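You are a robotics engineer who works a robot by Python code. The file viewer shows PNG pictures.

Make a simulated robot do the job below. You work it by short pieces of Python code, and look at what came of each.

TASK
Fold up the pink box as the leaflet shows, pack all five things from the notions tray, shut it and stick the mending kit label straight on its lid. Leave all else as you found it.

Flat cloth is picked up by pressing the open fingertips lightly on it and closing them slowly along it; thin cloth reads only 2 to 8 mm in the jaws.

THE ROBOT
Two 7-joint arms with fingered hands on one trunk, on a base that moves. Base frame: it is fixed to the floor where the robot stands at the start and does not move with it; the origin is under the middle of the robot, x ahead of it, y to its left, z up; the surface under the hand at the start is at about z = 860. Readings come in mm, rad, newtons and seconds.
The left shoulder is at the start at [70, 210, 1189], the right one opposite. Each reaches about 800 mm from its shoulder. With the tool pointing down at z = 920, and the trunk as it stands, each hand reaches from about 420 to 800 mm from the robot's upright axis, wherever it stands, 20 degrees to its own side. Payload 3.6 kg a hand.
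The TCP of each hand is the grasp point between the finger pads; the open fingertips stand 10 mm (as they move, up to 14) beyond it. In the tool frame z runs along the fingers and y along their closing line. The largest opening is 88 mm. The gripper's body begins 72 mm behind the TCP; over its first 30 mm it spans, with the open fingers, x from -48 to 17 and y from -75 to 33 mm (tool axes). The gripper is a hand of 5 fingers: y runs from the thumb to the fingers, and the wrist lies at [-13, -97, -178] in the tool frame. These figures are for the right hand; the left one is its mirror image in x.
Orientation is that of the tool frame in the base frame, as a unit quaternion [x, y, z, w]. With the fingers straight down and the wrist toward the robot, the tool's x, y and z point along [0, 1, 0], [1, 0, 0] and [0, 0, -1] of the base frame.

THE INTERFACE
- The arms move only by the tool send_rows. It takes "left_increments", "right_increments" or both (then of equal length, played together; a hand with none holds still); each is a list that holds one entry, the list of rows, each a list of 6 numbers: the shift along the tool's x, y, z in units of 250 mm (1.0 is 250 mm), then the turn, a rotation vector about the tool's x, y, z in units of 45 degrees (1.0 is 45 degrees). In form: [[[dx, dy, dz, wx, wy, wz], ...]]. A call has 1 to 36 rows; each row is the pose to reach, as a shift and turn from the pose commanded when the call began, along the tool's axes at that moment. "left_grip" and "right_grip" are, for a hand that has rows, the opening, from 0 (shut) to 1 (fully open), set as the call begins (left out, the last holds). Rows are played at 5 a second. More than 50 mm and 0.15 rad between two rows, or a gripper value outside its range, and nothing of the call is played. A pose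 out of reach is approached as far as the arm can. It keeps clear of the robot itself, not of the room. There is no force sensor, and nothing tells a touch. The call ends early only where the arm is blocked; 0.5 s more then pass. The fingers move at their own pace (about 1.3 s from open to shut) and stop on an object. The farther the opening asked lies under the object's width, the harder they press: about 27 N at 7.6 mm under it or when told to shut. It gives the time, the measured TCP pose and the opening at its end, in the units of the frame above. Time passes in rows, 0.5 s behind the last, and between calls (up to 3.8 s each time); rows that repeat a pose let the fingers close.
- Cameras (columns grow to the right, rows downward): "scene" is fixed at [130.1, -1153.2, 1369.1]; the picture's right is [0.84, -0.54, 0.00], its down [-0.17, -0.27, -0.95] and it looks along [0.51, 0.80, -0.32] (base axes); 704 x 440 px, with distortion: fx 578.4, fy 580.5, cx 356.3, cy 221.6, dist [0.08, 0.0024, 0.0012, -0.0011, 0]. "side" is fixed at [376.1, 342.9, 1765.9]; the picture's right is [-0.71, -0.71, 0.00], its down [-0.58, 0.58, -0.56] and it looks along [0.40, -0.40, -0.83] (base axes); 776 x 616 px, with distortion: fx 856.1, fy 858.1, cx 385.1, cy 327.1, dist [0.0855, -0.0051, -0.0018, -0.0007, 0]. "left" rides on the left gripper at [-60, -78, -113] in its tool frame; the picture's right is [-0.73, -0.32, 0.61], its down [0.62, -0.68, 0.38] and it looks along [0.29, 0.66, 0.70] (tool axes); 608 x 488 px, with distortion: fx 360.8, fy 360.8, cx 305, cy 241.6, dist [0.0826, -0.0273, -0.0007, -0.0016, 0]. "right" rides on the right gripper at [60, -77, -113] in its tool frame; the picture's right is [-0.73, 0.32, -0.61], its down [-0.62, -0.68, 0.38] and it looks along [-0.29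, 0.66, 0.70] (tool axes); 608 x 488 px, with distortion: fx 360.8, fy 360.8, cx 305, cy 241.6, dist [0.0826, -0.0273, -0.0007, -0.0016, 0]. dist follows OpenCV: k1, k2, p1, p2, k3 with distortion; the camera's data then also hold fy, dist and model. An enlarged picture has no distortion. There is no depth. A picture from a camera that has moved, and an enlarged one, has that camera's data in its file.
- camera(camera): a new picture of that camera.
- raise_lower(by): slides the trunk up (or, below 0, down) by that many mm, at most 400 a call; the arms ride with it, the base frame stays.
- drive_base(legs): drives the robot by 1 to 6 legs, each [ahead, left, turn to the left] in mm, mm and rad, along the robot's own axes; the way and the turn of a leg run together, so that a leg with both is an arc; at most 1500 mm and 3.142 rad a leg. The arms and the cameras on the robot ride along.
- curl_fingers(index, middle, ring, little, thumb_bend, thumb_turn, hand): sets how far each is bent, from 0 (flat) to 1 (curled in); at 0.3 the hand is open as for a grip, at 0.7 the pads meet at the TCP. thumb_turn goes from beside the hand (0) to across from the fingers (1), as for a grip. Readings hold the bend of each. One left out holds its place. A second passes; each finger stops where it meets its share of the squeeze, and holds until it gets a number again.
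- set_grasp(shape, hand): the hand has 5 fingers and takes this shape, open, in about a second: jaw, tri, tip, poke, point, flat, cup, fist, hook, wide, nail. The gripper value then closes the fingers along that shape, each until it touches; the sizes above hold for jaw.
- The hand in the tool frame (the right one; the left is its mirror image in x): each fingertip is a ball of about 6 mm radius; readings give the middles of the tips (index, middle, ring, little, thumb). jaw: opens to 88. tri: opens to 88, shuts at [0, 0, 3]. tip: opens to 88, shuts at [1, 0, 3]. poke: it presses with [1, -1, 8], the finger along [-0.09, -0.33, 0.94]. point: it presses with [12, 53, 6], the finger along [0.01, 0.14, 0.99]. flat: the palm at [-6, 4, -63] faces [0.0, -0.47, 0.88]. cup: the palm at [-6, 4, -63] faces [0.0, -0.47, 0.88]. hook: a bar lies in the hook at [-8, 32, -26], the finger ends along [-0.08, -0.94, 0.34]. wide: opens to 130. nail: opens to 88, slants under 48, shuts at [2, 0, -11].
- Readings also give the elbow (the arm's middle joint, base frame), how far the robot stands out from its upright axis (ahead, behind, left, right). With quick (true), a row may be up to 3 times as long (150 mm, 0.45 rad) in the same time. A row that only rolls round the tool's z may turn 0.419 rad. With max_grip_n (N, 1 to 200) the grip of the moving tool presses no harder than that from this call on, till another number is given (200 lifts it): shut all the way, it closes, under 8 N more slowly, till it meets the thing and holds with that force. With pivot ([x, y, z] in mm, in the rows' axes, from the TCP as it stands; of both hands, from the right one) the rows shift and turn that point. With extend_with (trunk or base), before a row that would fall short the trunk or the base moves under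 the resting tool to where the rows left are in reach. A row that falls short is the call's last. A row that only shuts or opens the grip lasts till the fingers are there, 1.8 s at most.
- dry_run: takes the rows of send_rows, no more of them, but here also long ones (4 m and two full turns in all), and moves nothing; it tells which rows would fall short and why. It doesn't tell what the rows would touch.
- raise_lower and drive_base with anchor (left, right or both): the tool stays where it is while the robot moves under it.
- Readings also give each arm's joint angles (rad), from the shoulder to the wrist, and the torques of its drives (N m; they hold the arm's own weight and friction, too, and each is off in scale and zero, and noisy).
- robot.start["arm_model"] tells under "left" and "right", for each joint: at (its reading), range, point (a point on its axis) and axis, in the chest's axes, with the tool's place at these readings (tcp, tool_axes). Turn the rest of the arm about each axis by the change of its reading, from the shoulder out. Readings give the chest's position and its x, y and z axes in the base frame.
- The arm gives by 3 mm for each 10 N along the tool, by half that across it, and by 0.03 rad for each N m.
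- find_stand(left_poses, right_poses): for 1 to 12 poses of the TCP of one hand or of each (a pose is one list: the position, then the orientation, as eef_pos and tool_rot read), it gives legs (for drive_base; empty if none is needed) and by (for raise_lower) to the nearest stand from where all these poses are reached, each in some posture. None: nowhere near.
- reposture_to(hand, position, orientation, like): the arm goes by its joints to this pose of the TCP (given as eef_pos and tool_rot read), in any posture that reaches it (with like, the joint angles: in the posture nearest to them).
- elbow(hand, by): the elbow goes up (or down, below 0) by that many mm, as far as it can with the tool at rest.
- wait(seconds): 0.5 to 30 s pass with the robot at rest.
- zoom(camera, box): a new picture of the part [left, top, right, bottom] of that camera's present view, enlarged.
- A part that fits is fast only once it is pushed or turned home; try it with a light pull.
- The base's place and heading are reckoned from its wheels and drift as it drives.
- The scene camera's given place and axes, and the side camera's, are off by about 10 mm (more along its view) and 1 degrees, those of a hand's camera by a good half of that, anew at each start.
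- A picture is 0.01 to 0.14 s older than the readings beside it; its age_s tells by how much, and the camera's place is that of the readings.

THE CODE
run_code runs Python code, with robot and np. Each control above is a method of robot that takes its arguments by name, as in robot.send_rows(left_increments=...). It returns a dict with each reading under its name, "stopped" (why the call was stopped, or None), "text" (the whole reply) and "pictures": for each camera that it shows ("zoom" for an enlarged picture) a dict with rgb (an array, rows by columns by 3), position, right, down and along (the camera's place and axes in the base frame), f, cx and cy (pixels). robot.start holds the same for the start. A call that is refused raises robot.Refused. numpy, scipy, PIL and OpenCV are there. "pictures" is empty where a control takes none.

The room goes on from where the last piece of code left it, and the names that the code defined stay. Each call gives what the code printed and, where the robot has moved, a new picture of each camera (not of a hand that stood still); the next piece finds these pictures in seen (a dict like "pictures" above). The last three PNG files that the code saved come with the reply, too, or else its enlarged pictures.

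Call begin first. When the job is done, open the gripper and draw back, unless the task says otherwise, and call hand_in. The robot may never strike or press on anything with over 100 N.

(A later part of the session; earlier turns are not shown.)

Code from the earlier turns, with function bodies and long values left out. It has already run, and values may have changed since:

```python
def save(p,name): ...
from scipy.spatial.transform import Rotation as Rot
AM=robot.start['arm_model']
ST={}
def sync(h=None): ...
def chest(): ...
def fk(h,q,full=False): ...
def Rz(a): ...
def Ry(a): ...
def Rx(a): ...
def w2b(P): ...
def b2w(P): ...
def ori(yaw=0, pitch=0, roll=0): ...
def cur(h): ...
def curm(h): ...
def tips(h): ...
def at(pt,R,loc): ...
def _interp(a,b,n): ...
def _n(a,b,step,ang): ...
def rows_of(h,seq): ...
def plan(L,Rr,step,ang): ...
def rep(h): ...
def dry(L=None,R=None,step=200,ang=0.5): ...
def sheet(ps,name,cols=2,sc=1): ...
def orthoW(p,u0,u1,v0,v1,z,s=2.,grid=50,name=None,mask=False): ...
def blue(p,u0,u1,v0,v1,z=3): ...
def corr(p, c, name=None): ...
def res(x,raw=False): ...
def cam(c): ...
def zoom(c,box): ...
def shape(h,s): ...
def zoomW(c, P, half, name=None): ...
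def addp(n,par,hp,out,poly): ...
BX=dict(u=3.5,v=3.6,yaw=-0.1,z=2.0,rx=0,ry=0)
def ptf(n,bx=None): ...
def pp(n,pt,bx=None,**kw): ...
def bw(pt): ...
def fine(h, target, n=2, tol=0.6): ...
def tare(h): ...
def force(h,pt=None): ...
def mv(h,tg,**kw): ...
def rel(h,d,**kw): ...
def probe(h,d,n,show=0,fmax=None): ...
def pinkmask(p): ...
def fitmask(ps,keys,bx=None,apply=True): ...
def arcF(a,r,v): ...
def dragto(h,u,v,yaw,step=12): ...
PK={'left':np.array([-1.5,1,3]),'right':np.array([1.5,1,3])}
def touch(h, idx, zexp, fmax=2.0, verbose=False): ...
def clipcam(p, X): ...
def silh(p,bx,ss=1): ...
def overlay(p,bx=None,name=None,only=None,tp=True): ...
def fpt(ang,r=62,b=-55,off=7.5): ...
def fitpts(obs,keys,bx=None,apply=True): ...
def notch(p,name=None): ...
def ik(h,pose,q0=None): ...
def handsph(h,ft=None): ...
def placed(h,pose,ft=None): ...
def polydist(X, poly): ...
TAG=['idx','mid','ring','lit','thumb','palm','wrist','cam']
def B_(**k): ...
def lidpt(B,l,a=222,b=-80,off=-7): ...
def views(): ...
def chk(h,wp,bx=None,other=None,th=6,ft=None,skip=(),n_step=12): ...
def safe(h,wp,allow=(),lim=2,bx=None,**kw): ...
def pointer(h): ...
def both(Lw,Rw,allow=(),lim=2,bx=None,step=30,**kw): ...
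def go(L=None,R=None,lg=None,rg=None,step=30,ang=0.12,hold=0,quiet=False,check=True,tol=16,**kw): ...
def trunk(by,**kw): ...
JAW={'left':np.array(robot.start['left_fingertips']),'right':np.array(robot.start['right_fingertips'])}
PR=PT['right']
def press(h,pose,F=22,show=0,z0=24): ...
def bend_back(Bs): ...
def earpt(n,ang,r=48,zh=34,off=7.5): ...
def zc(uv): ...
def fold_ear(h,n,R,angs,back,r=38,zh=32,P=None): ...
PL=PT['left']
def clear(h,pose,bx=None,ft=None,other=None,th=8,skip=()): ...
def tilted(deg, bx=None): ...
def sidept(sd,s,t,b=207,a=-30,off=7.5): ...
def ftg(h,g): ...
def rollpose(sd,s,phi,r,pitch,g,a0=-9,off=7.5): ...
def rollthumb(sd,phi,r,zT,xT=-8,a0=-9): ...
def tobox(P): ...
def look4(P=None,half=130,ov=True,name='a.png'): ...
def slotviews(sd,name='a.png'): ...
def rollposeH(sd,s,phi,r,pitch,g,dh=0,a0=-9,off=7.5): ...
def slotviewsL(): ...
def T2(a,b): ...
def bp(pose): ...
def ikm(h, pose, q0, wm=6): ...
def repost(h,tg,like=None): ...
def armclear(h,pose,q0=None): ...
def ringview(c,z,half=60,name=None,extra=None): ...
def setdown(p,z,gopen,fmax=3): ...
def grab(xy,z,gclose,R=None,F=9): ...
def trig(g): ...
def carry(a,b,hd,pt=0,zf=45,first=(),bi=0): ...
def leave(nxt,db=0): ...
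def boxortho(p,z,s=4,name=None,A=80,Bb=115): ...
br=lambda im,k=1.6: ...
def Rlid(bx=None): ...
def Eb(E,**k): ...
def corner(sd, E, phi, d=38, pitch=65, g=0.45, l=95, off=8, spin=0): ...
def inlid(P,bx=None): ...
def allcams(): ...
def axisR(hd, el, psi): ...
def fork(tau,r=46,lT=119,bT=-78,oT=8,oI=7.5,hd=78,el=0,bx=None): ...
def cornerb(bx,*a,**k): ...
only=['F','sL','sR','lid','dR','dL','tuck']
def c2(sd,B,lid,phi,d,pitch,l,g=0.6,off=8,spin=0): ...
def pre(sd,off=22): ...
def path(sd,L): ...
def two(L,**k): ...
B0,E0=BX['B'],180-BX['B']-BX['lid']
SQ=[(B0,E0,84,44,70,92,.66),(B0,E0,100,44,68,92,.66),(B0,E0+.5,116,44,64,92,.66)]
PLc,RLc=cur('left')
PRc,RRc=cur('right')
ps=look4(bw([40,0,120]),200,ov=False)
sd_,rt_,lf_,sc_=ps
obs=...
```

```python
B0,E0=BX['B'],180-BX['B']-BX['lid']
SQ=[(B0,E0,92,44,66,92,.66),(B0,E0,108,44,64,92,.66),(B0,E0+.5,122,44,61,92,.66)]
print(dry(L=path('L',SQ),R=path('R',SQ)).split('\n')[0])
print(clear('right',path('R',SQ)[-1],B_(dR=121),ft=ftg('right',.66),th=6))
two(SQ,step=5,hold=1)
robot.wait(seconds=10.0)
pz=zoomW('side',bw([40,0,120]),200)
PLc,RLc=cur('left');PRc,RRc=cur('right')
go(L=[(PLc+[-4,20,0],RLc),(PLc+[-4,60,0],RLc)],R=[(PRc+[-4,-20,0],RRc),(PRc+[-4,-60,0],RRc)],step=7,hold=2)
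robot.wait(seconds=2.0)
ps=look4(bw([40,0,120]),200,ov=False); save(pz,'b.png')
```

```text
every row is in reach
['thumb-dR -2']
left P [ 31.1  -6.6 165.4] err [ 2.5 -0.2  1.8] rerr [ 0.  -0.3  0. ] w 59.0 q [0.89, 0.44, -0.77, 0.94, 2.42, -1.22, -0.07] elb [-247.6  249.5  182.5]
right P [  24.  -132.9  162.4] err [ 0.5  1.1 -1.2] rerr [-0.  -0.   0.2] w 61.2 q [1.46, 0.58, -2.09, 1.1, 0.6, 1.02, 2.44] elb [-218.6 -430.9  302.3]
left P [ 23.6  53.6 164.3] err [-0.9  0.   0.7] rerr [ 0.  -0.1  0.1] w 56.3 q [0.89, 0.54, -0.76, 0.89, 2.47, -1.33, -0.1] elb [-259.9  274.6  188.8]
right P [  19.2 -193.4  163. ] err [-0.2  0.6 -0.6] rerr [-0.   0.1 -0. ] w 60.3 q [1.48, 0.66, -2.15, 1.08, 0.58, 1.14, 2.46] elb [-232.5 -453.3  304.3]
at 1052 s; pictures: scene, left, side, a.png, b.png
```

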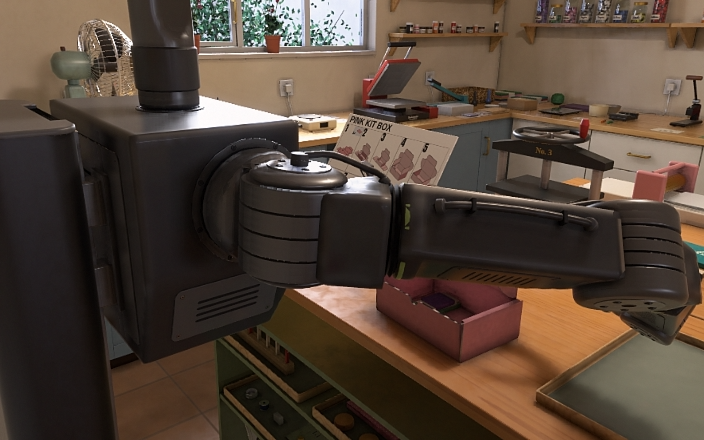

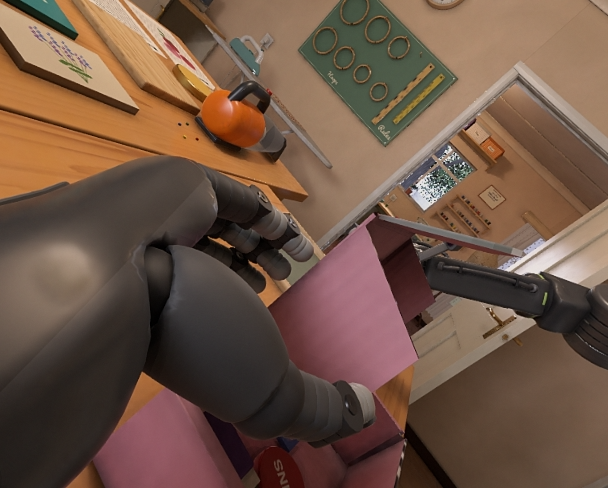

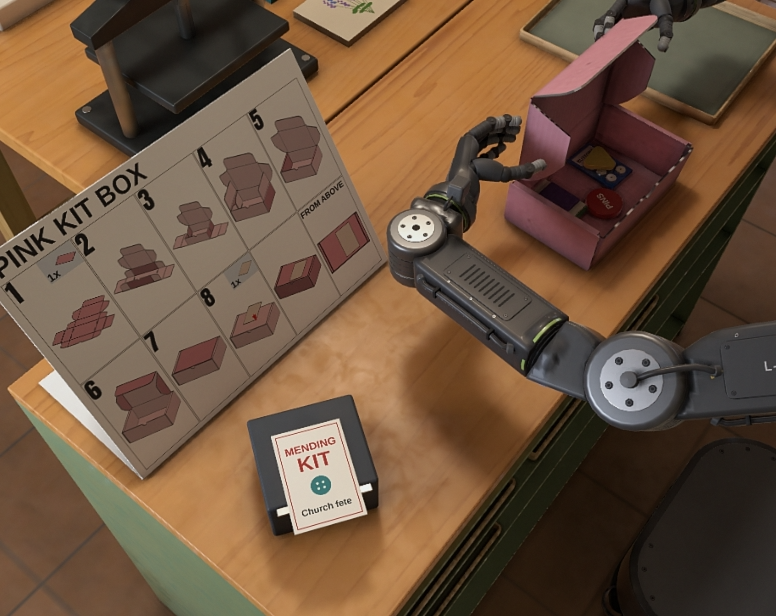

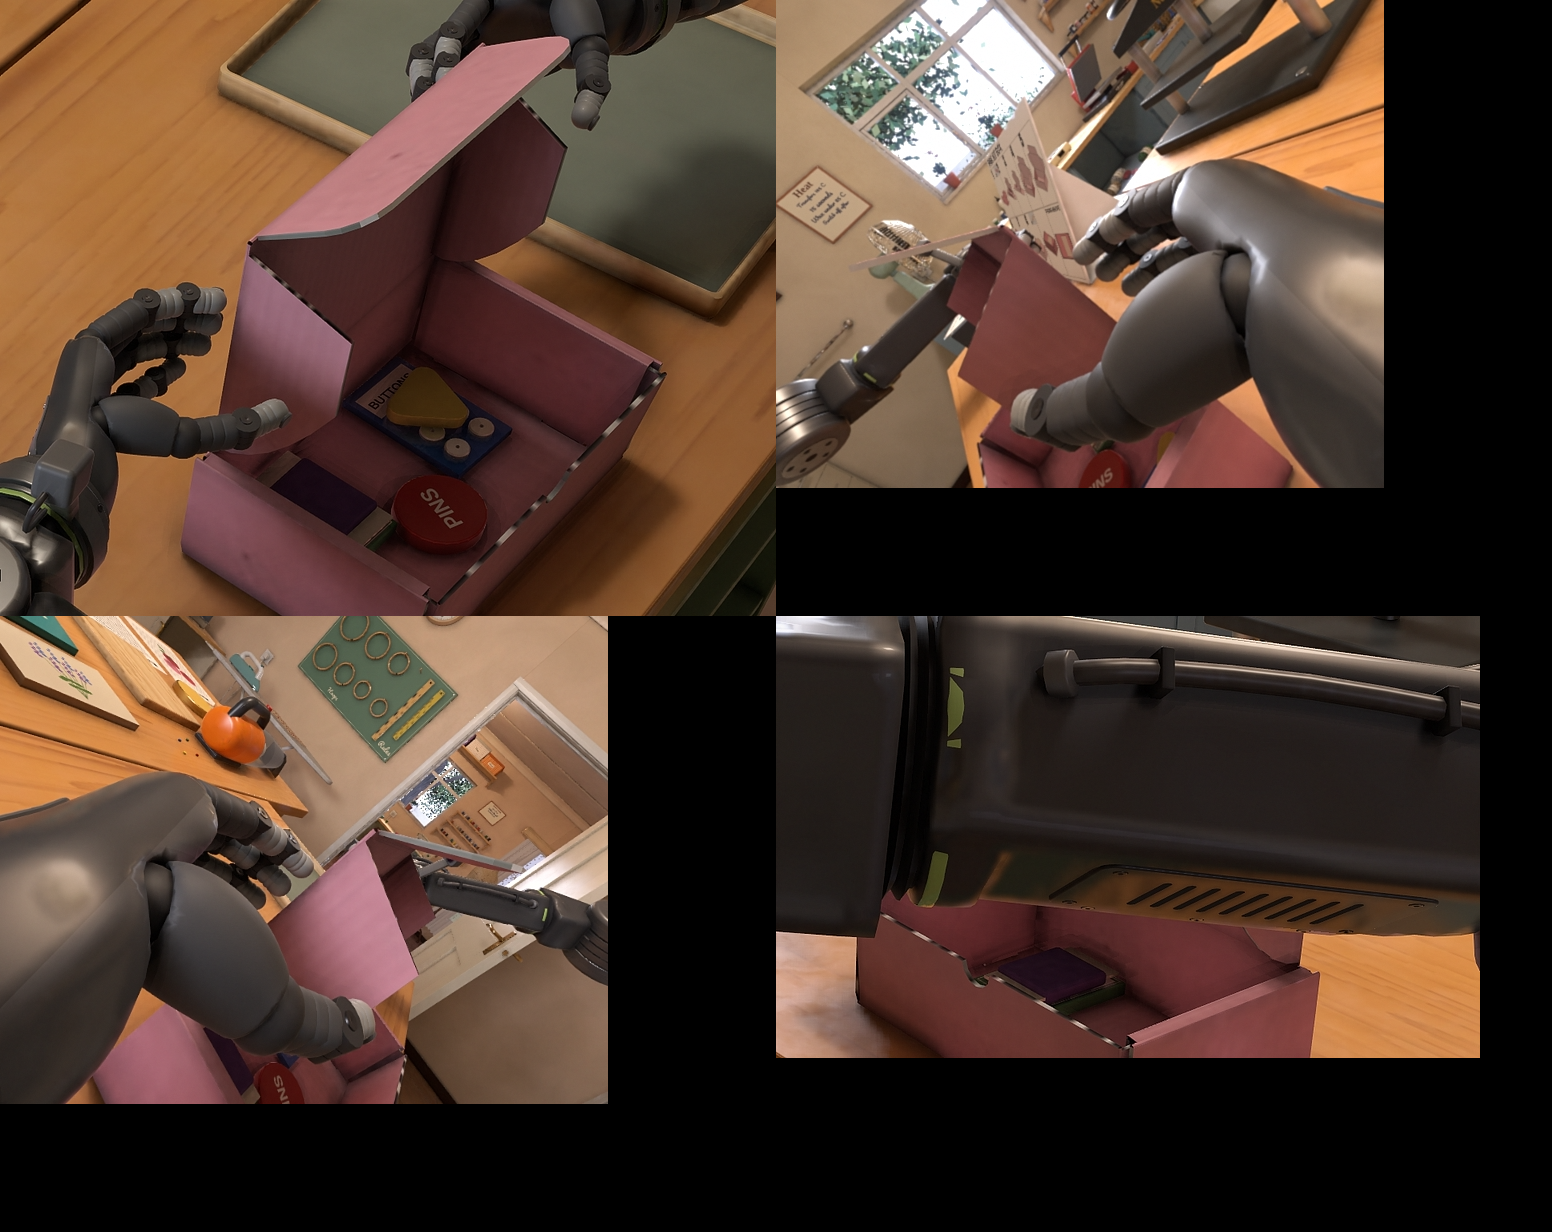

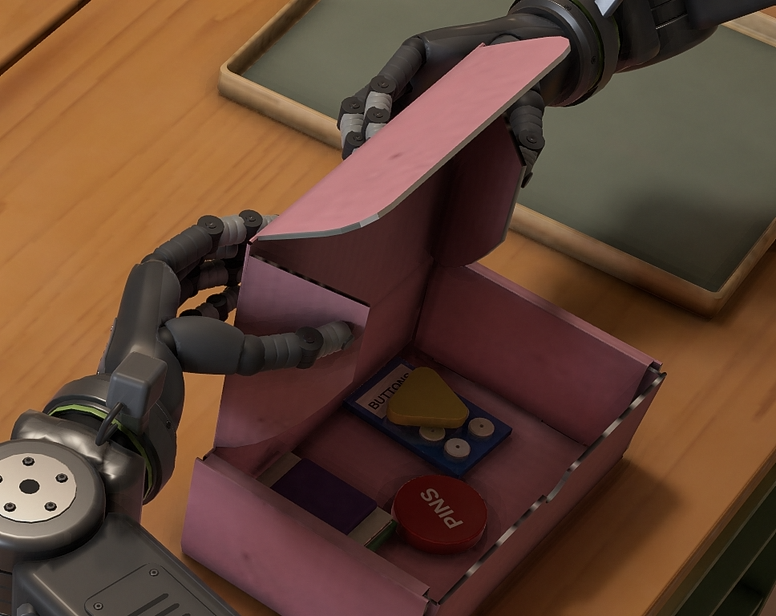

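```python
sd_,rt_,lf_,sc_=ps
obs=[(sd_,'dL',(247,157),(351,342)),(sd_,'dL',(200,157),(334,420)),(sd_,'lid',(275,-97),(481,44)),(sd_,'lid',(275,97),(252,242)),
(sd_,'dR',(247,-157),(565,149)),(sd_,'dR',(200,-157),(541,224)),
(lf_,'dL',(247,157),(418,974-616)),(lf_,'lid',(275,97),(376,830-616)),(lf_,'dR',(247,-157),(436,916-616)),
(rt_,'dR',(247,-157),(959-776,375)),(rt_,'dL',(247,157),(947-776,307)),(rt_,'lid',(275,-97),(1006-776,227)),
(sd_,'sL',(71,108),(181,554)),(sd_,'sL',(71,177.5),(196,459)),(sd_,'sR',(-71,-177.5),(661,363)),(sc_,'sR',(71,-177.5),(1319-776,973-616)),(sc_,'sL',(-71,108),(857-776,1003-616))]
fitpts(obs,['u','v','yaw','B','lid','dL','dR'])
rg=np.array(AM['left']['range'])
def marg(q): return float(np.min(np.minimum(q-rg[:,0],rg[:,1]-q)))
def stoppose(R,g,b,zmin=14,a=72.5,h='left'):
    ft=ftg(h,g); Rb=Rz(BX['yaw']); T=(ft[:4]@R.T)@Rb   # tips in box axes
    i=T[:,0].argmin(); S=placed(h,(np.zeros(3),R),ft)
    z=max(zmin-(S[:,2]-S[:,3]).min(),22-T[i,2])
    P=bw([a+6-T[i,0],b-T[i,1],0]); P[2]=z
    return (P,R),i,z+T[i,2]
res=[]
qL=np.array(ST['left_joint angles'])
for yw in (-20,-35,-50,-65,-80):
  for pt in (0,15,30,45):
    for rl in (0,-20,-40,-55):
        R=ori(yw,pt,rl); w,i,zc=stoppose(R,1.0,68)
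        if zc>58: continue
        c=[x for x in clear('left',w,ft=ftg('left',1.0),th=4) if not (x.split('-')[0] in('idx','mid','ring','lit') and x.split('-')[1].startswith('B ') and float(x.split()[1])>-2.5)]
        if len(c)>0: continue
        q,e=ikm('left',w,qL); res.append((yw,pt,rl,i,round(zc),np.round(w[0]).tolist(),round(e,1),round(marg(q),2),np.round(q,2).tolist()))
for r in res: print(r)
print(TAG)
```

```text
{'u': -32.7, 'v': -66.7, 'yaw': -2.9, 'B': 87.5, 'lid': 3.9, 'dL': 96.7, 'dR': 93.6} res mm [0.2, 3.7, 0.2, 1.5, 0.7, 2.1, 0.9, 2.4, 2.7, 0.2, 2.1, 4.0, 3.4, 0.3, 0.3, 0.3, 0.2]
(-50, 0, -40, np.int64(0), 36, [21.0, 39.0, 35.0], 0.0, 0.21, [1.13, 0.49, -1.28, 0.84, 2.17, -1.2, -0.59])
(-50, 0, -55, np.int64(0), 45, [21.0, 39.0, 43.0], 3.4, 0.0, [1.26, 0.32, -1.79, 0.41, 2.86, -1.41, -0.78])
(-65, 0, -20, np.int64(0), 27, [33.0, 45.0, 28.0], 0.0, 0.27, [1.23, 0.48, -1.41, 0.9, 2.06, -1.15, -0.83])
(-65, 0, -40, np.int64(0), 36, [33.0, 45.0, 35.0], 13.7, 0.0, [1.35, 0.25, -2.01, 0.38, 2.86, -1.41, -1.02])
(-65, 15, -40, np.int64(0), 43, [26.0, 41.0, 32.0], 0.0, 0.08, [1.09, 0.4, -1.17, 0.61, 2.27, -1.33, -0.91])
(-65, 15, -55, np.int64(0), 45, [23.0, 40.0, 35.0], 13.9, 0.0, [1.2, 0.34, -1.69, 0.42, 2.86, -1.41, -0.91])
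(-80, 0, -20, np.int64(0), 27, [46.0, 48.0, 28.0], 3.0, 0.0, [1.39, 0.14, -2.18, 0.27, 2.86, -1.41, -1.37])
(-80, 0, -40, np.int64(0), 36, [46.0, 48.0, 35.0], 47.6, 0.0, [1.42, 0.24, -2.12, 0.46, 2.86, -1.41, -1.16])
(-80, 15, -40, np.int64(0), 43, [38.0, 45.0, 32.0], 29.9, 0.0, [1.31, 0.31, -1.88, 0.43, 2.86, -1.41, -1.19])
(-80, 30, -55, np.int64(0), 53, [26.0, 39.0, 36.0], 28.1, 0.0, [1.15, 0.38, -1.57, 0.47, 2.86, -1.41, -1.0])
['idx', 'mid', 'ring', 'lit', 'thumb', 'palm', 'wrist', 'cam']
at 1052 s; pictures: none, as the robot has not moved
```

```python
WS,_,_=stoppose(ori(-50,0,-38),1.0,66)
for E,t in ((88,56),(60,70),(40,85),(22,97),(0,90)):
    print(E,clear('left',WS,B_(lid=180-BX['B']-E,tuck=t),ft=ftg('left',1.0),th=12))
rgR=np.array(AM['right']['range'])
def push(E,tau,R,g,dt=36,b=52,off=7.5,B=None,bx=None):
    bb=dict(bx or BX); 
    if B is not None: bb['B']=B
    bb.update(lid=180-bb['B']-E,tuck=tau)
    T=pp('tuck',[275+dt,b,-off],bb)
    return at(T,R,ftg('right',g)[4]),bb
def Rp(hd,pt,rl): # heading, pitch of the y axis, roll about the y axis
    return ori(BX['yaw']+hd,pt)@Rot.from_rotvec([0,np.radians(rl),0]).as_matrix()
TR=[(88,56,0),(70,62,.2),(50,75,.5),(35,90,.8),(25,97,1),(17,97,1)]
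qg=np.array([1.3,0.6,-1.5,2.0,1.2,-1.0,1.0])
for hd in (0,20,40):
  for rl in (0,-20,-35,20):
    for p0,p1 in ((-10,30),(0,38)):
        q=qg; ms=[];cs=set()
        for E,t,s in TR:
            w,bb=push(E,t,Rp(hd,p0+(p1-p0)*s,rl),0.9)
            q,e=ikm('right',w,q); ms.append(round(float(np.min(np.minimum(q-rgR[:,0],rgR[:,1]-q))),2) if e<1 else -round(e))
            for x in clear('right',w,bb,ft=ftg('right',.9),th=2,other=placed('left',WS,ftg('left',1.))):
                if not(x.startswith('thumb-tuck') and float(x.split()[1])>-1.6): cs.add('%d:%s'%(E,x))
        print(hd,rl,p0,p1,ms,sorted(cs),np.round(q,1).tolist())
```

```text
88 ['idx-B 0', 'mid-B 9', 'idx-lid 7', 'idx-eBL 9', 'idx-sL 11', 'idx-dL 8']
60 ['idx-B 0', 'mid-B 9', 'idx-lid 7', 'idx-eBL 9', 'idx-sL 11', 'idx-dL 9']
40 ['idx-B 0', 'mid-B 9', 'idx-lid 7', 'idx-eBL 9', 'idx-sL 11', 'idx-dL 10']
22 ['idx-B 0', 'mid-B 9', 'idx-lid 7', 'idx-eBL 9', 'idx-sL 11', 'idx-dL 10']
0 ['idx-B 0', 'mid-B 9', 'idx-lid 7', 'idx-eBL 9', 'idx-sL 11', 'idx-dL 10']
0 0 -10 30 [0.21, 0.29, 0.25, 0.12, 0.0, 0.0] ['17:thumb-F -0'] [2.0, -0.3, -2.4, 1.9, 0.7, -1.4, 2.6]
0 0 0 38 [0.27, 0.29, 0.19, 0.02, -6, -11] ['17:thumb-F -0'] [2.1, -0.4, -2.5, 1.9, 0.8, -1.4, 2.8]
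0 -20 -10 30 [0.01, 0.13, 0.13, 0.04, -14, -18] ['17:thumb-F -0'] [2.0, -0.4, -2.4, 1.7, 1.1, -1.4, 2.3]
0 -20 0 38 [0.09, 0.14, 0.09, -9, -34, -38] ['17:thumb-F -0'] [2.1, -0.4, -2.4, 1.8, 1.0, -1.4, 2.4]
0 -35 -10 30 [-14, 0.0, -4, -27, -46, -50] ['17:thumb-F -0'] [2.0, -0.4, -2.4, 1.7, 1.2, -1.4, 2.1]
0 -35 0 38 [-5, 0.0, -14, -42, -64, -68] ['17:thumb-F -0'] [2.1, -0.4, -2.4, 1.7, 1.2, -1.4, 2.2]
0 20 -10 30 [0.38, 0.41, 0.29, 0.08, 0.0, 0.0] ['17:thumb-F -0'] [1.8, 0.1, -2.3, 2.1, 0.2, -1.4, 2.7]
0 20 0 38 [0.41, 0.37, 0.19, 0.0, -7, -11] ['17:thumb-F -0'] [2.0, -0.2, -2.6, 2.1, 0.3, -1.4, 3.0]
20 0 -10 30 [0.27, 0.38, 0.34, 0.18, 0.0, 0.0] ['17:thumb-F -0'] [1.4, 0.3, -1.9, 2.0, 0.1, -1.4, 1.8]
20 0 0 38 [0.36, 0.39, 0.28, 0.05, 0.0, 0.0] ['17:thumb-F -0'] [2.0, -0.2, -2.5, 2.0, 0.3, -1.4, 2.7]
20 -20 -10 30 [0.15, 0.25, 0.23, 0.1, 0.0, 0.0] ['17:thumb-F -0'] [2.0, -0.3, -2.4, 1.9, 0.7, -1.4, 2.3]
20 -20 0 38 [0.23, 0.26, 0.18, 0.01, -10, -15] ['17:thumb-F -0'] [2.1, -0.4, -2.5, 1.9, 0.7, -1.4, 2.4]
20 -35 -10 30 [0.06, 0.13, 0.11, 0.0, -21, -25] ['17:thumb-F -0'] [2.0, -0.4, -2.4, 1.8, 0.9, -1.4, 2.1]
20 -35 0 38 [0.12, 0.14, 0.07, -15, -39, -43] ['17:thumb-F -0'] [2.1, -0.4, -2.4, 1.8, 0.8, -1.4, 2.2]
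20 20 -10 30 [0.39, 0.5, 0.47, 0.39, 0.41, 0.45] ['17:thumb-F -0'] [0.7, 0.4, -1.1, 2.0, -0.0, -1.0, 1.2]
20 20 0 38 [0.48, 0.52, 0.43, 0.37, 0.42, 0.45] ['17:thumb-F -0'] [0.5, 0.4, -1.0, 2.1, -0.2, -0.8, 1.0]
40 0 -10 30 [0.3, 0.45, 0.47, 0.4, 0.39, 0.41] ['17:thumb-F -0'] [0.9, 0.4, -1.3, 2.0, 0.1, -1.0, 1.0]
40 0 0 38 [0.42, 0.49, 0.45, 0.38, 0.42, 0.45] ['17:thumb-F -0'] [0.6, 0.4, -1.1, 2.1, -0.1, -0.9, 0.8]
40 -20 -10 30 [0.27, 0.35, 0.32, 0.17, 0.0, 0.0] ['17:thumb-F -0'] [1.4, 0.2, -1.9, 2.0, 0.0, -1.4, 1.5]
40 -20 0 38 [0.35, 0.36, 0.26, 0.04, 0.31, 0.4] ['17:thumb-F -0'] [0.3, 0.1, -0.9, 2.0, -0.5, -1.0, 0.4]
40 -35 -10 30 [0.22, 0.26, 0.2, 0.05, 0.0, -3] ['17:thumb-F -0'] [2.0, -0.4, -2.5, 1.9, 0.6, -1.4, 2.2]
40 -35 0 38 [0.27, 0.26, 0.14, 0.0, -17, -22] ['17:thumb-F -0'] [2.1, -0.4, -2.5, 2.0, 0.5, -1.4, 2.3]
40 20 -10 30 [0.31, 0.51, 0.63, 0.57, 0.54, 0.57] ['17:thumb-F -0'] [0.8, 0.5, -1.2, 1.9, 0.5, -0.6, 0.8]
40 20 0 38 [0.45, 0.6, 0.63, 0.52, 0.52, 0.54] ['17:thumb-F -0'] [0.7, 0.5, -1.1, 2.0, 0.3, -0.5, 0.8]
at 1052 s; pictures: none, as the robot has not moved
```

```python
WS,_,_=stoppose(ori(-50,0,-38),1.0,66,a=75.5)
Pc,Rc=cur('left')
wp=[(Pc+[0,40,0],Rc),(WS[0]+[15,65,70],WS[1]),(WS[0]+[14,20,12],WS[1]),(WS[0]+[10,0,0],WS[1])]
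print(chk('left',wp,None)); print(dry(L=wp,step=60,ang=0.2).split('\n')[0])
print([clear('left',w,ft=ftg('left',1.),th=10) for w in wp])
```

```text
{'idx-B': (3.0, 20), 'idx-eBL': (5.0, 16), 'idx-sL': (5.0, 16)}
left hand would fall short: row 2, 3 (row 2: joint 5, 6 at its end (1 is at the shoulder); short by 4.0 mm and 0.052 rad; another posture of the arm reaches the last pose; with extend_with the robot looks for a place from which the rows are in reach)
[[], [], [], []]
at 1052 s; pictures: scene, side
```

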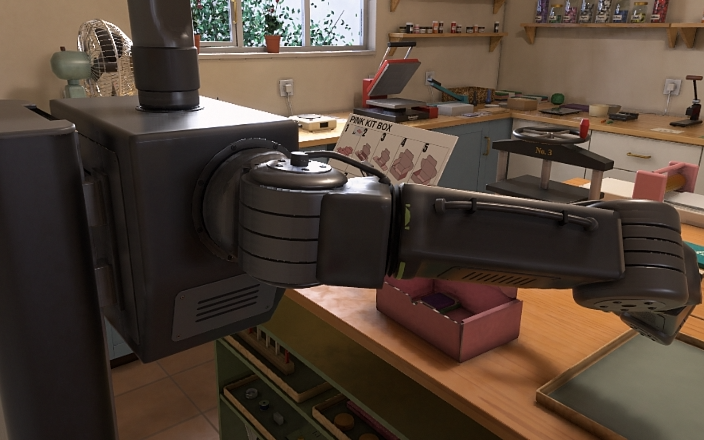

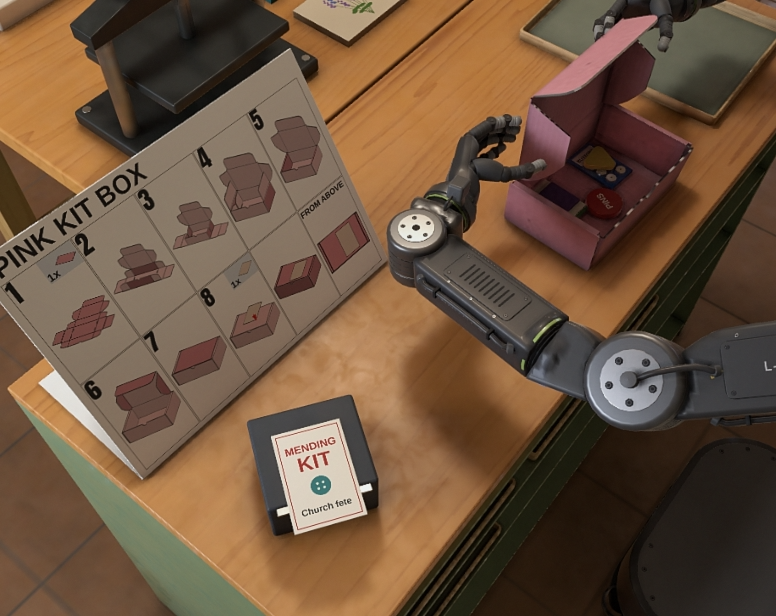

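```python
wp=[(Pc+[-25,35,0],Rc),(WS[0]+[-15,70,90],WS[1]),(WS[0]+[18,45,50],WS[1]),(WS[0]+[16,10,5],WS[1]),(WS[0]+[10,0,0],WS[1])]
print(chk('left',wp,None)); t=dry(L=wp,step=60,ang=0.2).split('\n')[0]; print(t)
if 'every row' in t:
    go(L=[cur('left')],lg=1.0,hold=2,quiet=True)
    safe('left',wp,step=20,hold=1)
ps=look4(bw([60,60,60]),160,ov=only)
```

```text
{'idx-B': (3.0, 23)}
every row is in reach
left P [34.  37.  34.3] err [-0.1 -0.2  0.1] rerr [-0.1  0.1  0.1] w 87.5 q [1.12, 0.45, -1.22, 0.78, 2.1, -1.22, -0.61] elb [-218.6  243.8  230.5]
at 1058 s; pictures: scene, left, side, a.png
```

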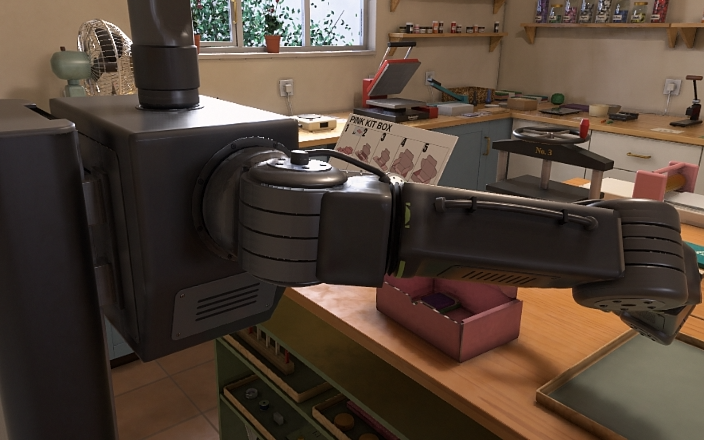

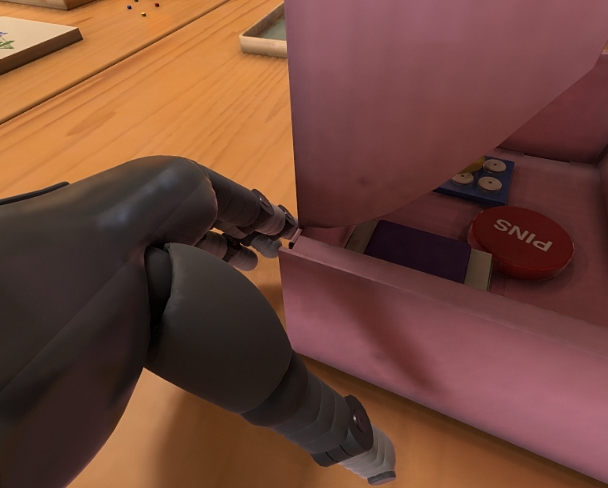

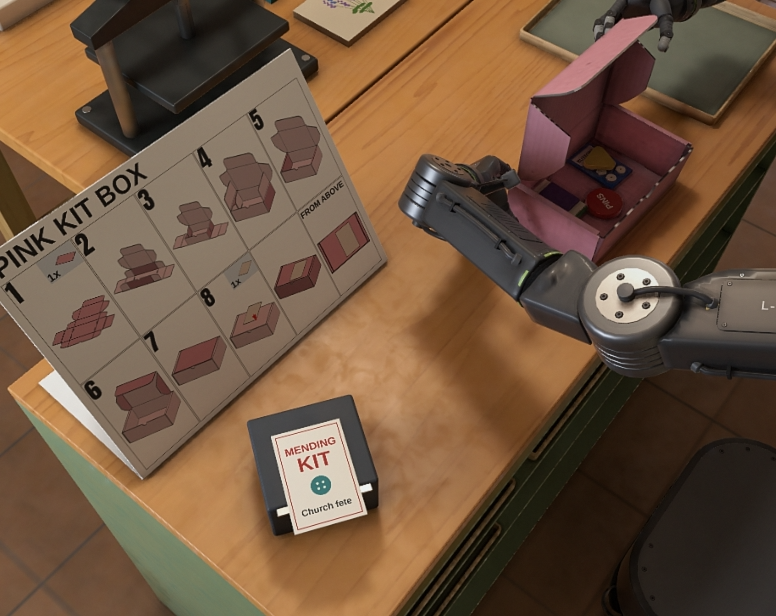

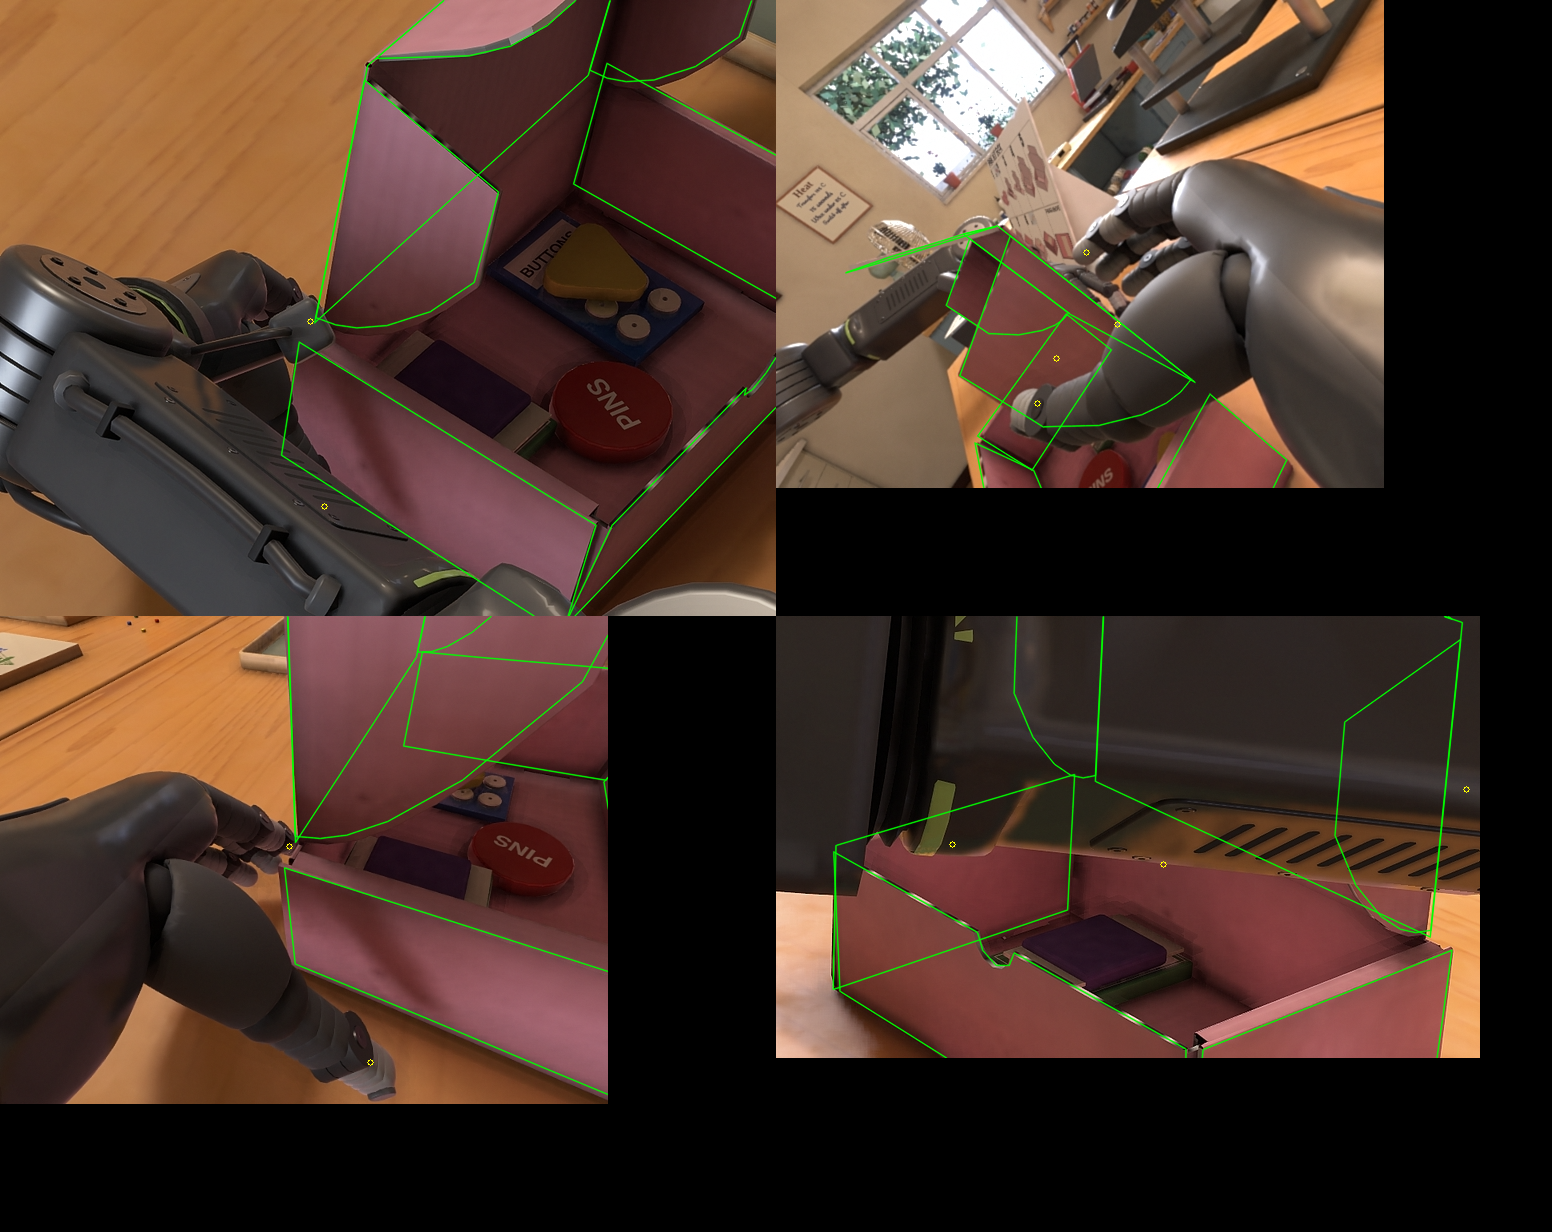

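```python
go(L=[(WS[0]+[1,0,0],WS[1])],step=5,hold=1)
print(tobox(tips('left')))
def PP(E,tau,pt,dt=34,b=48,off=7.5,g=0.55,B=None,hd=20,rl=25): return push(E,tau,Rp(hd,pt,rl),g,dt,b,off,B)
TR=[(88,56,-10),(70,62,-8),(55,72,-3),(40,86,5),(30,98,15),(25,100,21),(19,98,26)]
q=qg
for E,t,pt in TR:
    w,bb=PP(E,t,pt); q,e=ikm('right',w,q); T=w[0]+ftg('right',.55)@w[1].T
    print(E,t,pt,w[0],np.round(q,1).tolist(),round(e,1),inlid(T[:2],bb).round(0).tolist(),clear('right',w,bb,ft=ftg('right',.55),th=6,other=placed('left',curm('left'))))
w0,_=PP(88.6,56.5,-10,off=22)
Pc,Rc=cur('right')
wp=[(Pc+[-10,-25,60],Rc),(np.array([-20,-190,290.]),Rp(45,10,30)),(w0[0]+[0,0,35],w0[1]),w0]
print(chk('right',wp,None,other=placed('left',curm('left')))); print(dry(R=wp+[PP(*x)[0] for x in TR],step=100,ang=0.3).split('\n')[0])
```

```text
left P [25.2 38.6 35.2] err [0.1 1.4 1. ] rerr [-0.1  0.1  0.1] w 87.5 q [1.13, 0.49, -1.26, 0.85, 2.13, -1.18, -0.59] elb [-225.7  256.3  231.6]
[[ 82.5  68.7  36.8]
 [ 91.8  76.   26.5]
 [100.2  83.9  22. ]
 [110.1 100.2  25.7]
 [ 18.1 144.   35.1]]
88 56 -10 [ 42.1 -12.7 228.2] [1.7, 0.3, -1.6, 1.3, 1.7, -1.0, 0.9] 0.0 [[149.0, 73.0, 31.0], [143.0, 61.0, 34.0]] ['thumb-tuck -1']
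70 62 -8 [ -7.1 -10.2 208.9] [1.7, 0.4, -1.7, 1.6, 1.5, -0.9, 1.1] 0.0 [[132.0, 73.0, 23.0], [125.0, 61.0, 25.0]] ['thumb-tuck -0']
55 72 -3 [-40.4  -8.5 180.4] [1.6, 0.5, -1.7, 1.8, 1.2, -0.9, 1.4] 0.0 [[119.0, 73.0, 15.0], [112.0, 62.0, 14.0]] ['thumb-tuck -0']
40 86 5 [-61.1  -7.6 144.3] [1.4, 0.5, -1.6, 2.0, 0.8, -0.9, 1.5] 0.0 [[107.0, 73.0, 7.0], [99.0, 62.0, 6.0]] ['idx-lid -0', 'mid-lid -2', 'ring-lid -1', 'thumb-tuck -0']
30 98 15 [-66.5  -7.7 120.7] [1.2, 0.5, -1.5, 2.0, 0.4, -0.9, 1.5] 0.0 [[100.0, 73.0, 7.0], [92.0, 61.0, 5.0]] ['idx-lid -1', 'mid-lid -3', 'ring-lid -2', 'lit-lid 4', 'thumb-tuck -0']
25 100 21 [-69.4  -8.  111. ] [1.0, 0.5, -1.4, 2.1, 0.2, -0.9, 1.4] 0.0 [[100.0, 72.0, 8.0], [91.0, 61.0, 6.0]] ['idx-lid 0', 'mid-lid -2', 'ring-lid -2', 'lit-lid 5', 'thumb-tuck -1']
19 98 26 [-73.7  -8.2  99.2] [0.8, 0.5, -1.2, 2.1, 0.1, -0.9, 1.3] 0.0 [[100.0, 71.0, 8.0], [92.0, 60.0, 5.0]] ['idx-lid 0', 'mid-lid -3', 'ring-lid -3', 'lit-lid 3', 'thumb-tuck -0']
{}
right hand would fall short: row 7, 8, 9, 10, 11 (row 7: joint 3, 7 at its end (1 is at the shoulder); short by 60.0 mm and 0.192 rad; another posture of the arm reaches the last pose; with extend_with the robot looks for a place from which the rows are in reach)
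at 1059 s; pictures: scene, left, side
```

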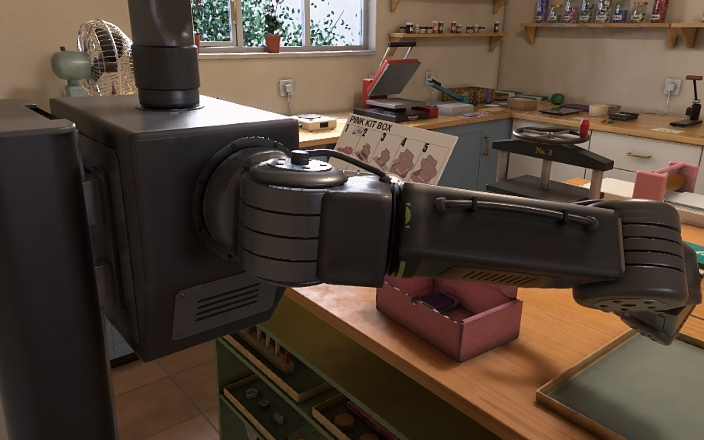

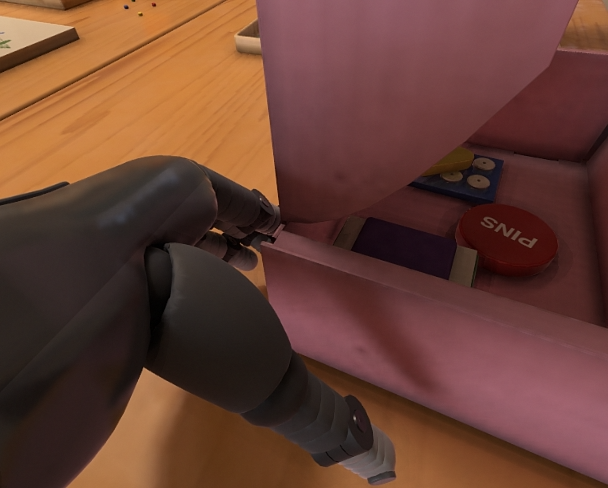

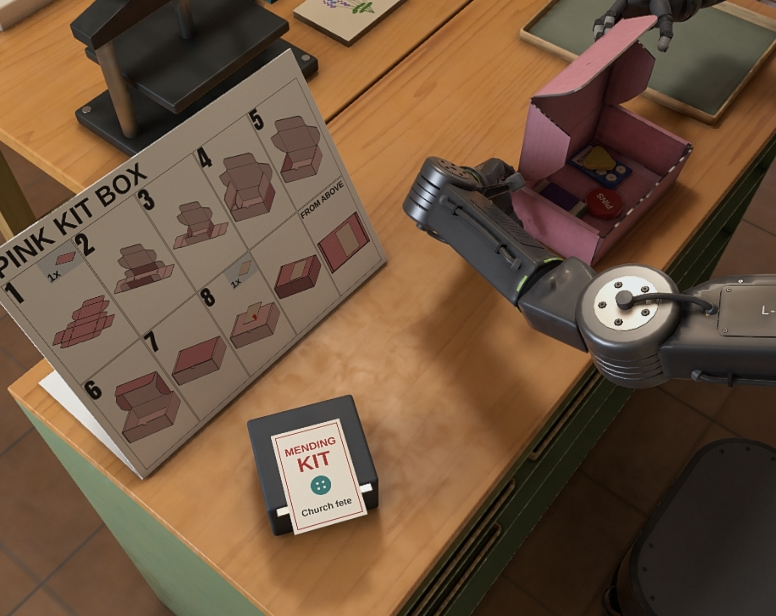

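```python
tail=[(np.array([-60,-150,300.]),Rp(25,-5,25)),(w0[0]+[0,0,35],w0[1]),w0]
for v1 in ([(np.array([-110,-240,170.]),ori(45,30)),(np.array([-130,-230,230.]),ori(30,5))],
           [(np.array([-110,-240,170.]),ori(45,30)),(np.array([-140,-200,170.]),ori(20,10))],
           [(np.array([-80,-250,200.]),ori(70,30)),(np.array([-100,-230,250.]),ori(60,0))],
           [(np.array([-80,-250,200.]),ori(90,45)),(np.array([-100,-230,250.]),ori(80,5))]):
    wp=[(Pc+[-10,-40,20],Rc)]+v1+tail
    print(chk('right',wp,None,other=placed('left',curm('left'))), dry(R=wp+[PP(*x)[0] for x in TR],step=150,ang=0.4).split('\n')[0][:200])
```

```text
{} right hand would fall short: row 5, 6, 7, 8, 9, 10, 11, 12, 13, 14, 15 (row 5: joint 3 at its end (1 is at the shoulder); short by 15.0 mm and 0.192 rad; another posture of the arm reaches the last po
{} right hand would fall short: row 5, 6, 7, 8, 9, 10, 11, 12, 13, 14, 15 (row 5: joint 3 at its end (1 is at the shoulder); short by 15.0 mm and 0.192 rad; another posture of the arm reaches the last po
{} right hand would fall short: row 9, 10, 11, 12, 13, 14, 15, 16 (row 9: joint 3, 7 at its end (1 is at the shoulder); short by 21.0 mm and 0.175 rad; another posture of the arm reaches the last pose; w
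{} right hand would fall short: row 10, 11, 12, 13, 14, 15, 16 (row 10: joint 3, 7 at its end (1 is at the shoulder); short by 24.0 mm and 0.279 rad; another posture of the arm reaches the last pose; wit
at 1059 s; pictures: scene, side
```

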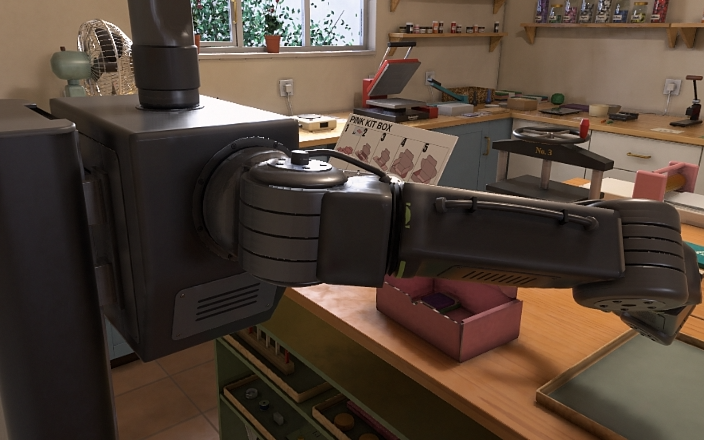

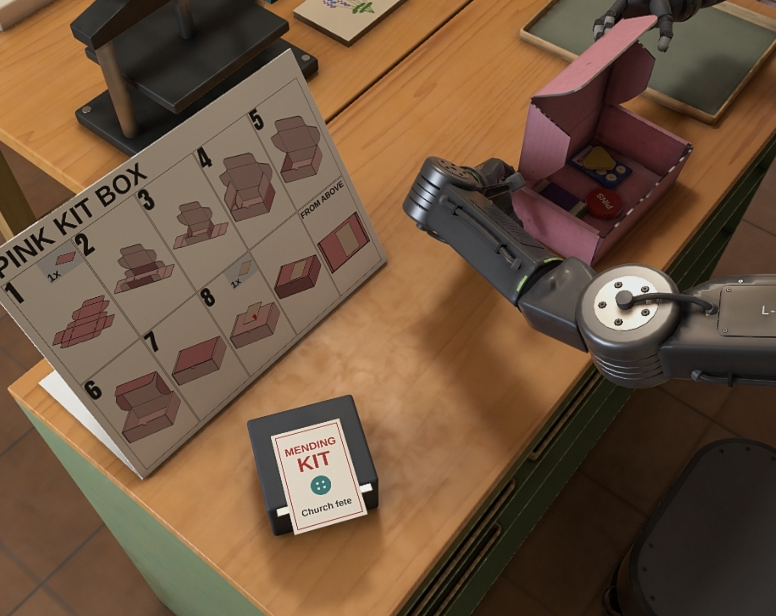

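```python
wp=[(Pc+[-10,-40,20],Rc),(np.array([-50,-330,280.]),Rc)]
print(dry(R=wp,step=100).split('\n')[0])
qa,e=ik('right',wp[-1]); tg=(np.array([-50,-300,320.]),Rp(25,-5,25))
qb,e2=ikm('right',tg,np.array([1.6,0.7,-1.3,1.5,1.6,-0.9,0.6])); print(np.round(qa,2),e,np.round(qb,2),e2)
for s in np.linspace(0,1,9):
    P,R,pts,axs=fk('right',qa+(qb-qa)*s,True); print(b2w(P),b2w(pts[3]),b2w(pts[5]))
```

```text
every row is in reach
[ 1.8  1.1 -2.2  1.4  0.3  1.2  2.7] 0.006575810134163985 [ 2.   1.1 -1.6  1.7  2.  -1.2  0.4] 0.001317665029725916
[ -50. -330.  280.] [-330.  -549.8  370.1] [ -56.4 -532.4  267.4]
[  12.1 -324.   319.3] [-330.4 -549.6  374.5] [ -51.6 -514.7  292.3]
[  64.4 -332.6  350.4] [-331.  -549.4  378.9] [ -49.3 -497.6  318.6]
[ 101.2 -347.   365.4] [-331.9 -549.4  383.4] [ -49.7 -481.2  345.8]
[ 118.  -356.7  362.9] [-333.  -549.3  387.9] [ -53.  -465.5  373.7]
[ 111.2 -354.1  347.9] [-334.4 -549.4  392.3] [ -59.  -450.6  401.7]
[  79.1 -338.6  330. ] [-336.  -549.5  396.8] [ -68.  -436.6  429.7]
[  23.4 -316.9  318.7] [-337.8 -549.7  401.1] [ -79.8 -423.5  457.1]
[ -50. -300.  320.] [-339.9 -549.9  405.4] [ -94.3 -411.4  483.7]
at 1059 s; pictures: scene, side
```

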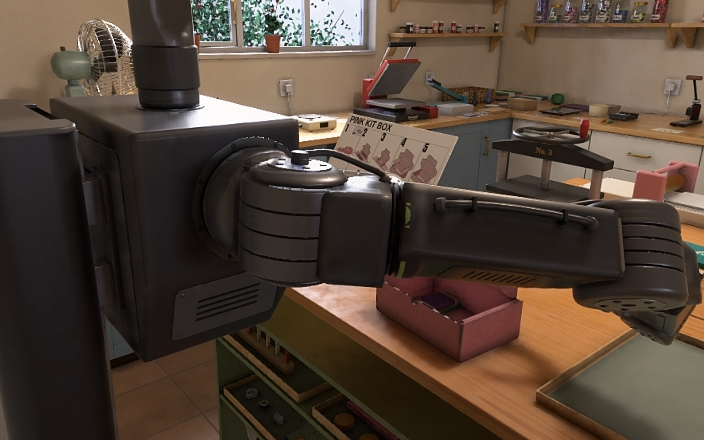

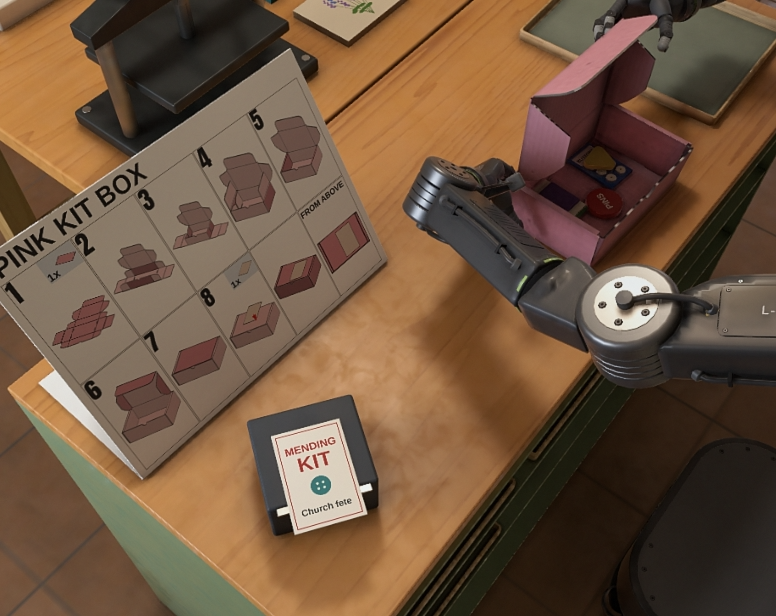

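```python
safe('right',wp,step=30)
repost('right',tg,like=qb)
rep('left')
wp=[(np.array([-20,-130,300.]),Rp(22,-8,25)),(w0[0]+[0,0,35],w0[1]),w0]
t=dry(R=wp+[PP(*x)[0] for x in TR],step=100,ang=0.3).split('\n')[0]; print(t)
if 'every row' in t: safe('right',wp,rg=0.55,step=30,hold=1)
ps=look4(bw([30,20,140]),190,ov=only)
```

```text
right P [ -48.5 -327.8  280.6] err [1.5 2.2 0.6] rerr [-0.   0.1 -0. ] w 60.3 q [1.83, 1.13, -2.2, 1.38, 0.33, 1.24, 2.73] elb [-332.7 -552.   362.4]
Traceback (most recent call last):
  File "code196", line 2, in <module>
    repost('right',tg,like=qb)
    ~~~~~~^^^^^^^^^^^^^^^^^^^^
  File "code111", line 9, in repost
    r=upd(robot.reposture_to(hand=h,position=b[:3],orientation=b[3:],**kw)); sync(h); print(r['stopped']); rep(h)
          ~~~~~~~~~~~~~~~~~~^^^^^^^^^^^^^^^^^^^^^^^^^^^^^^^^^^^^^^^^^^^^^^
Refused: it found no way there; nothing moved
at 1061 s; pictures: scene, right, side
```

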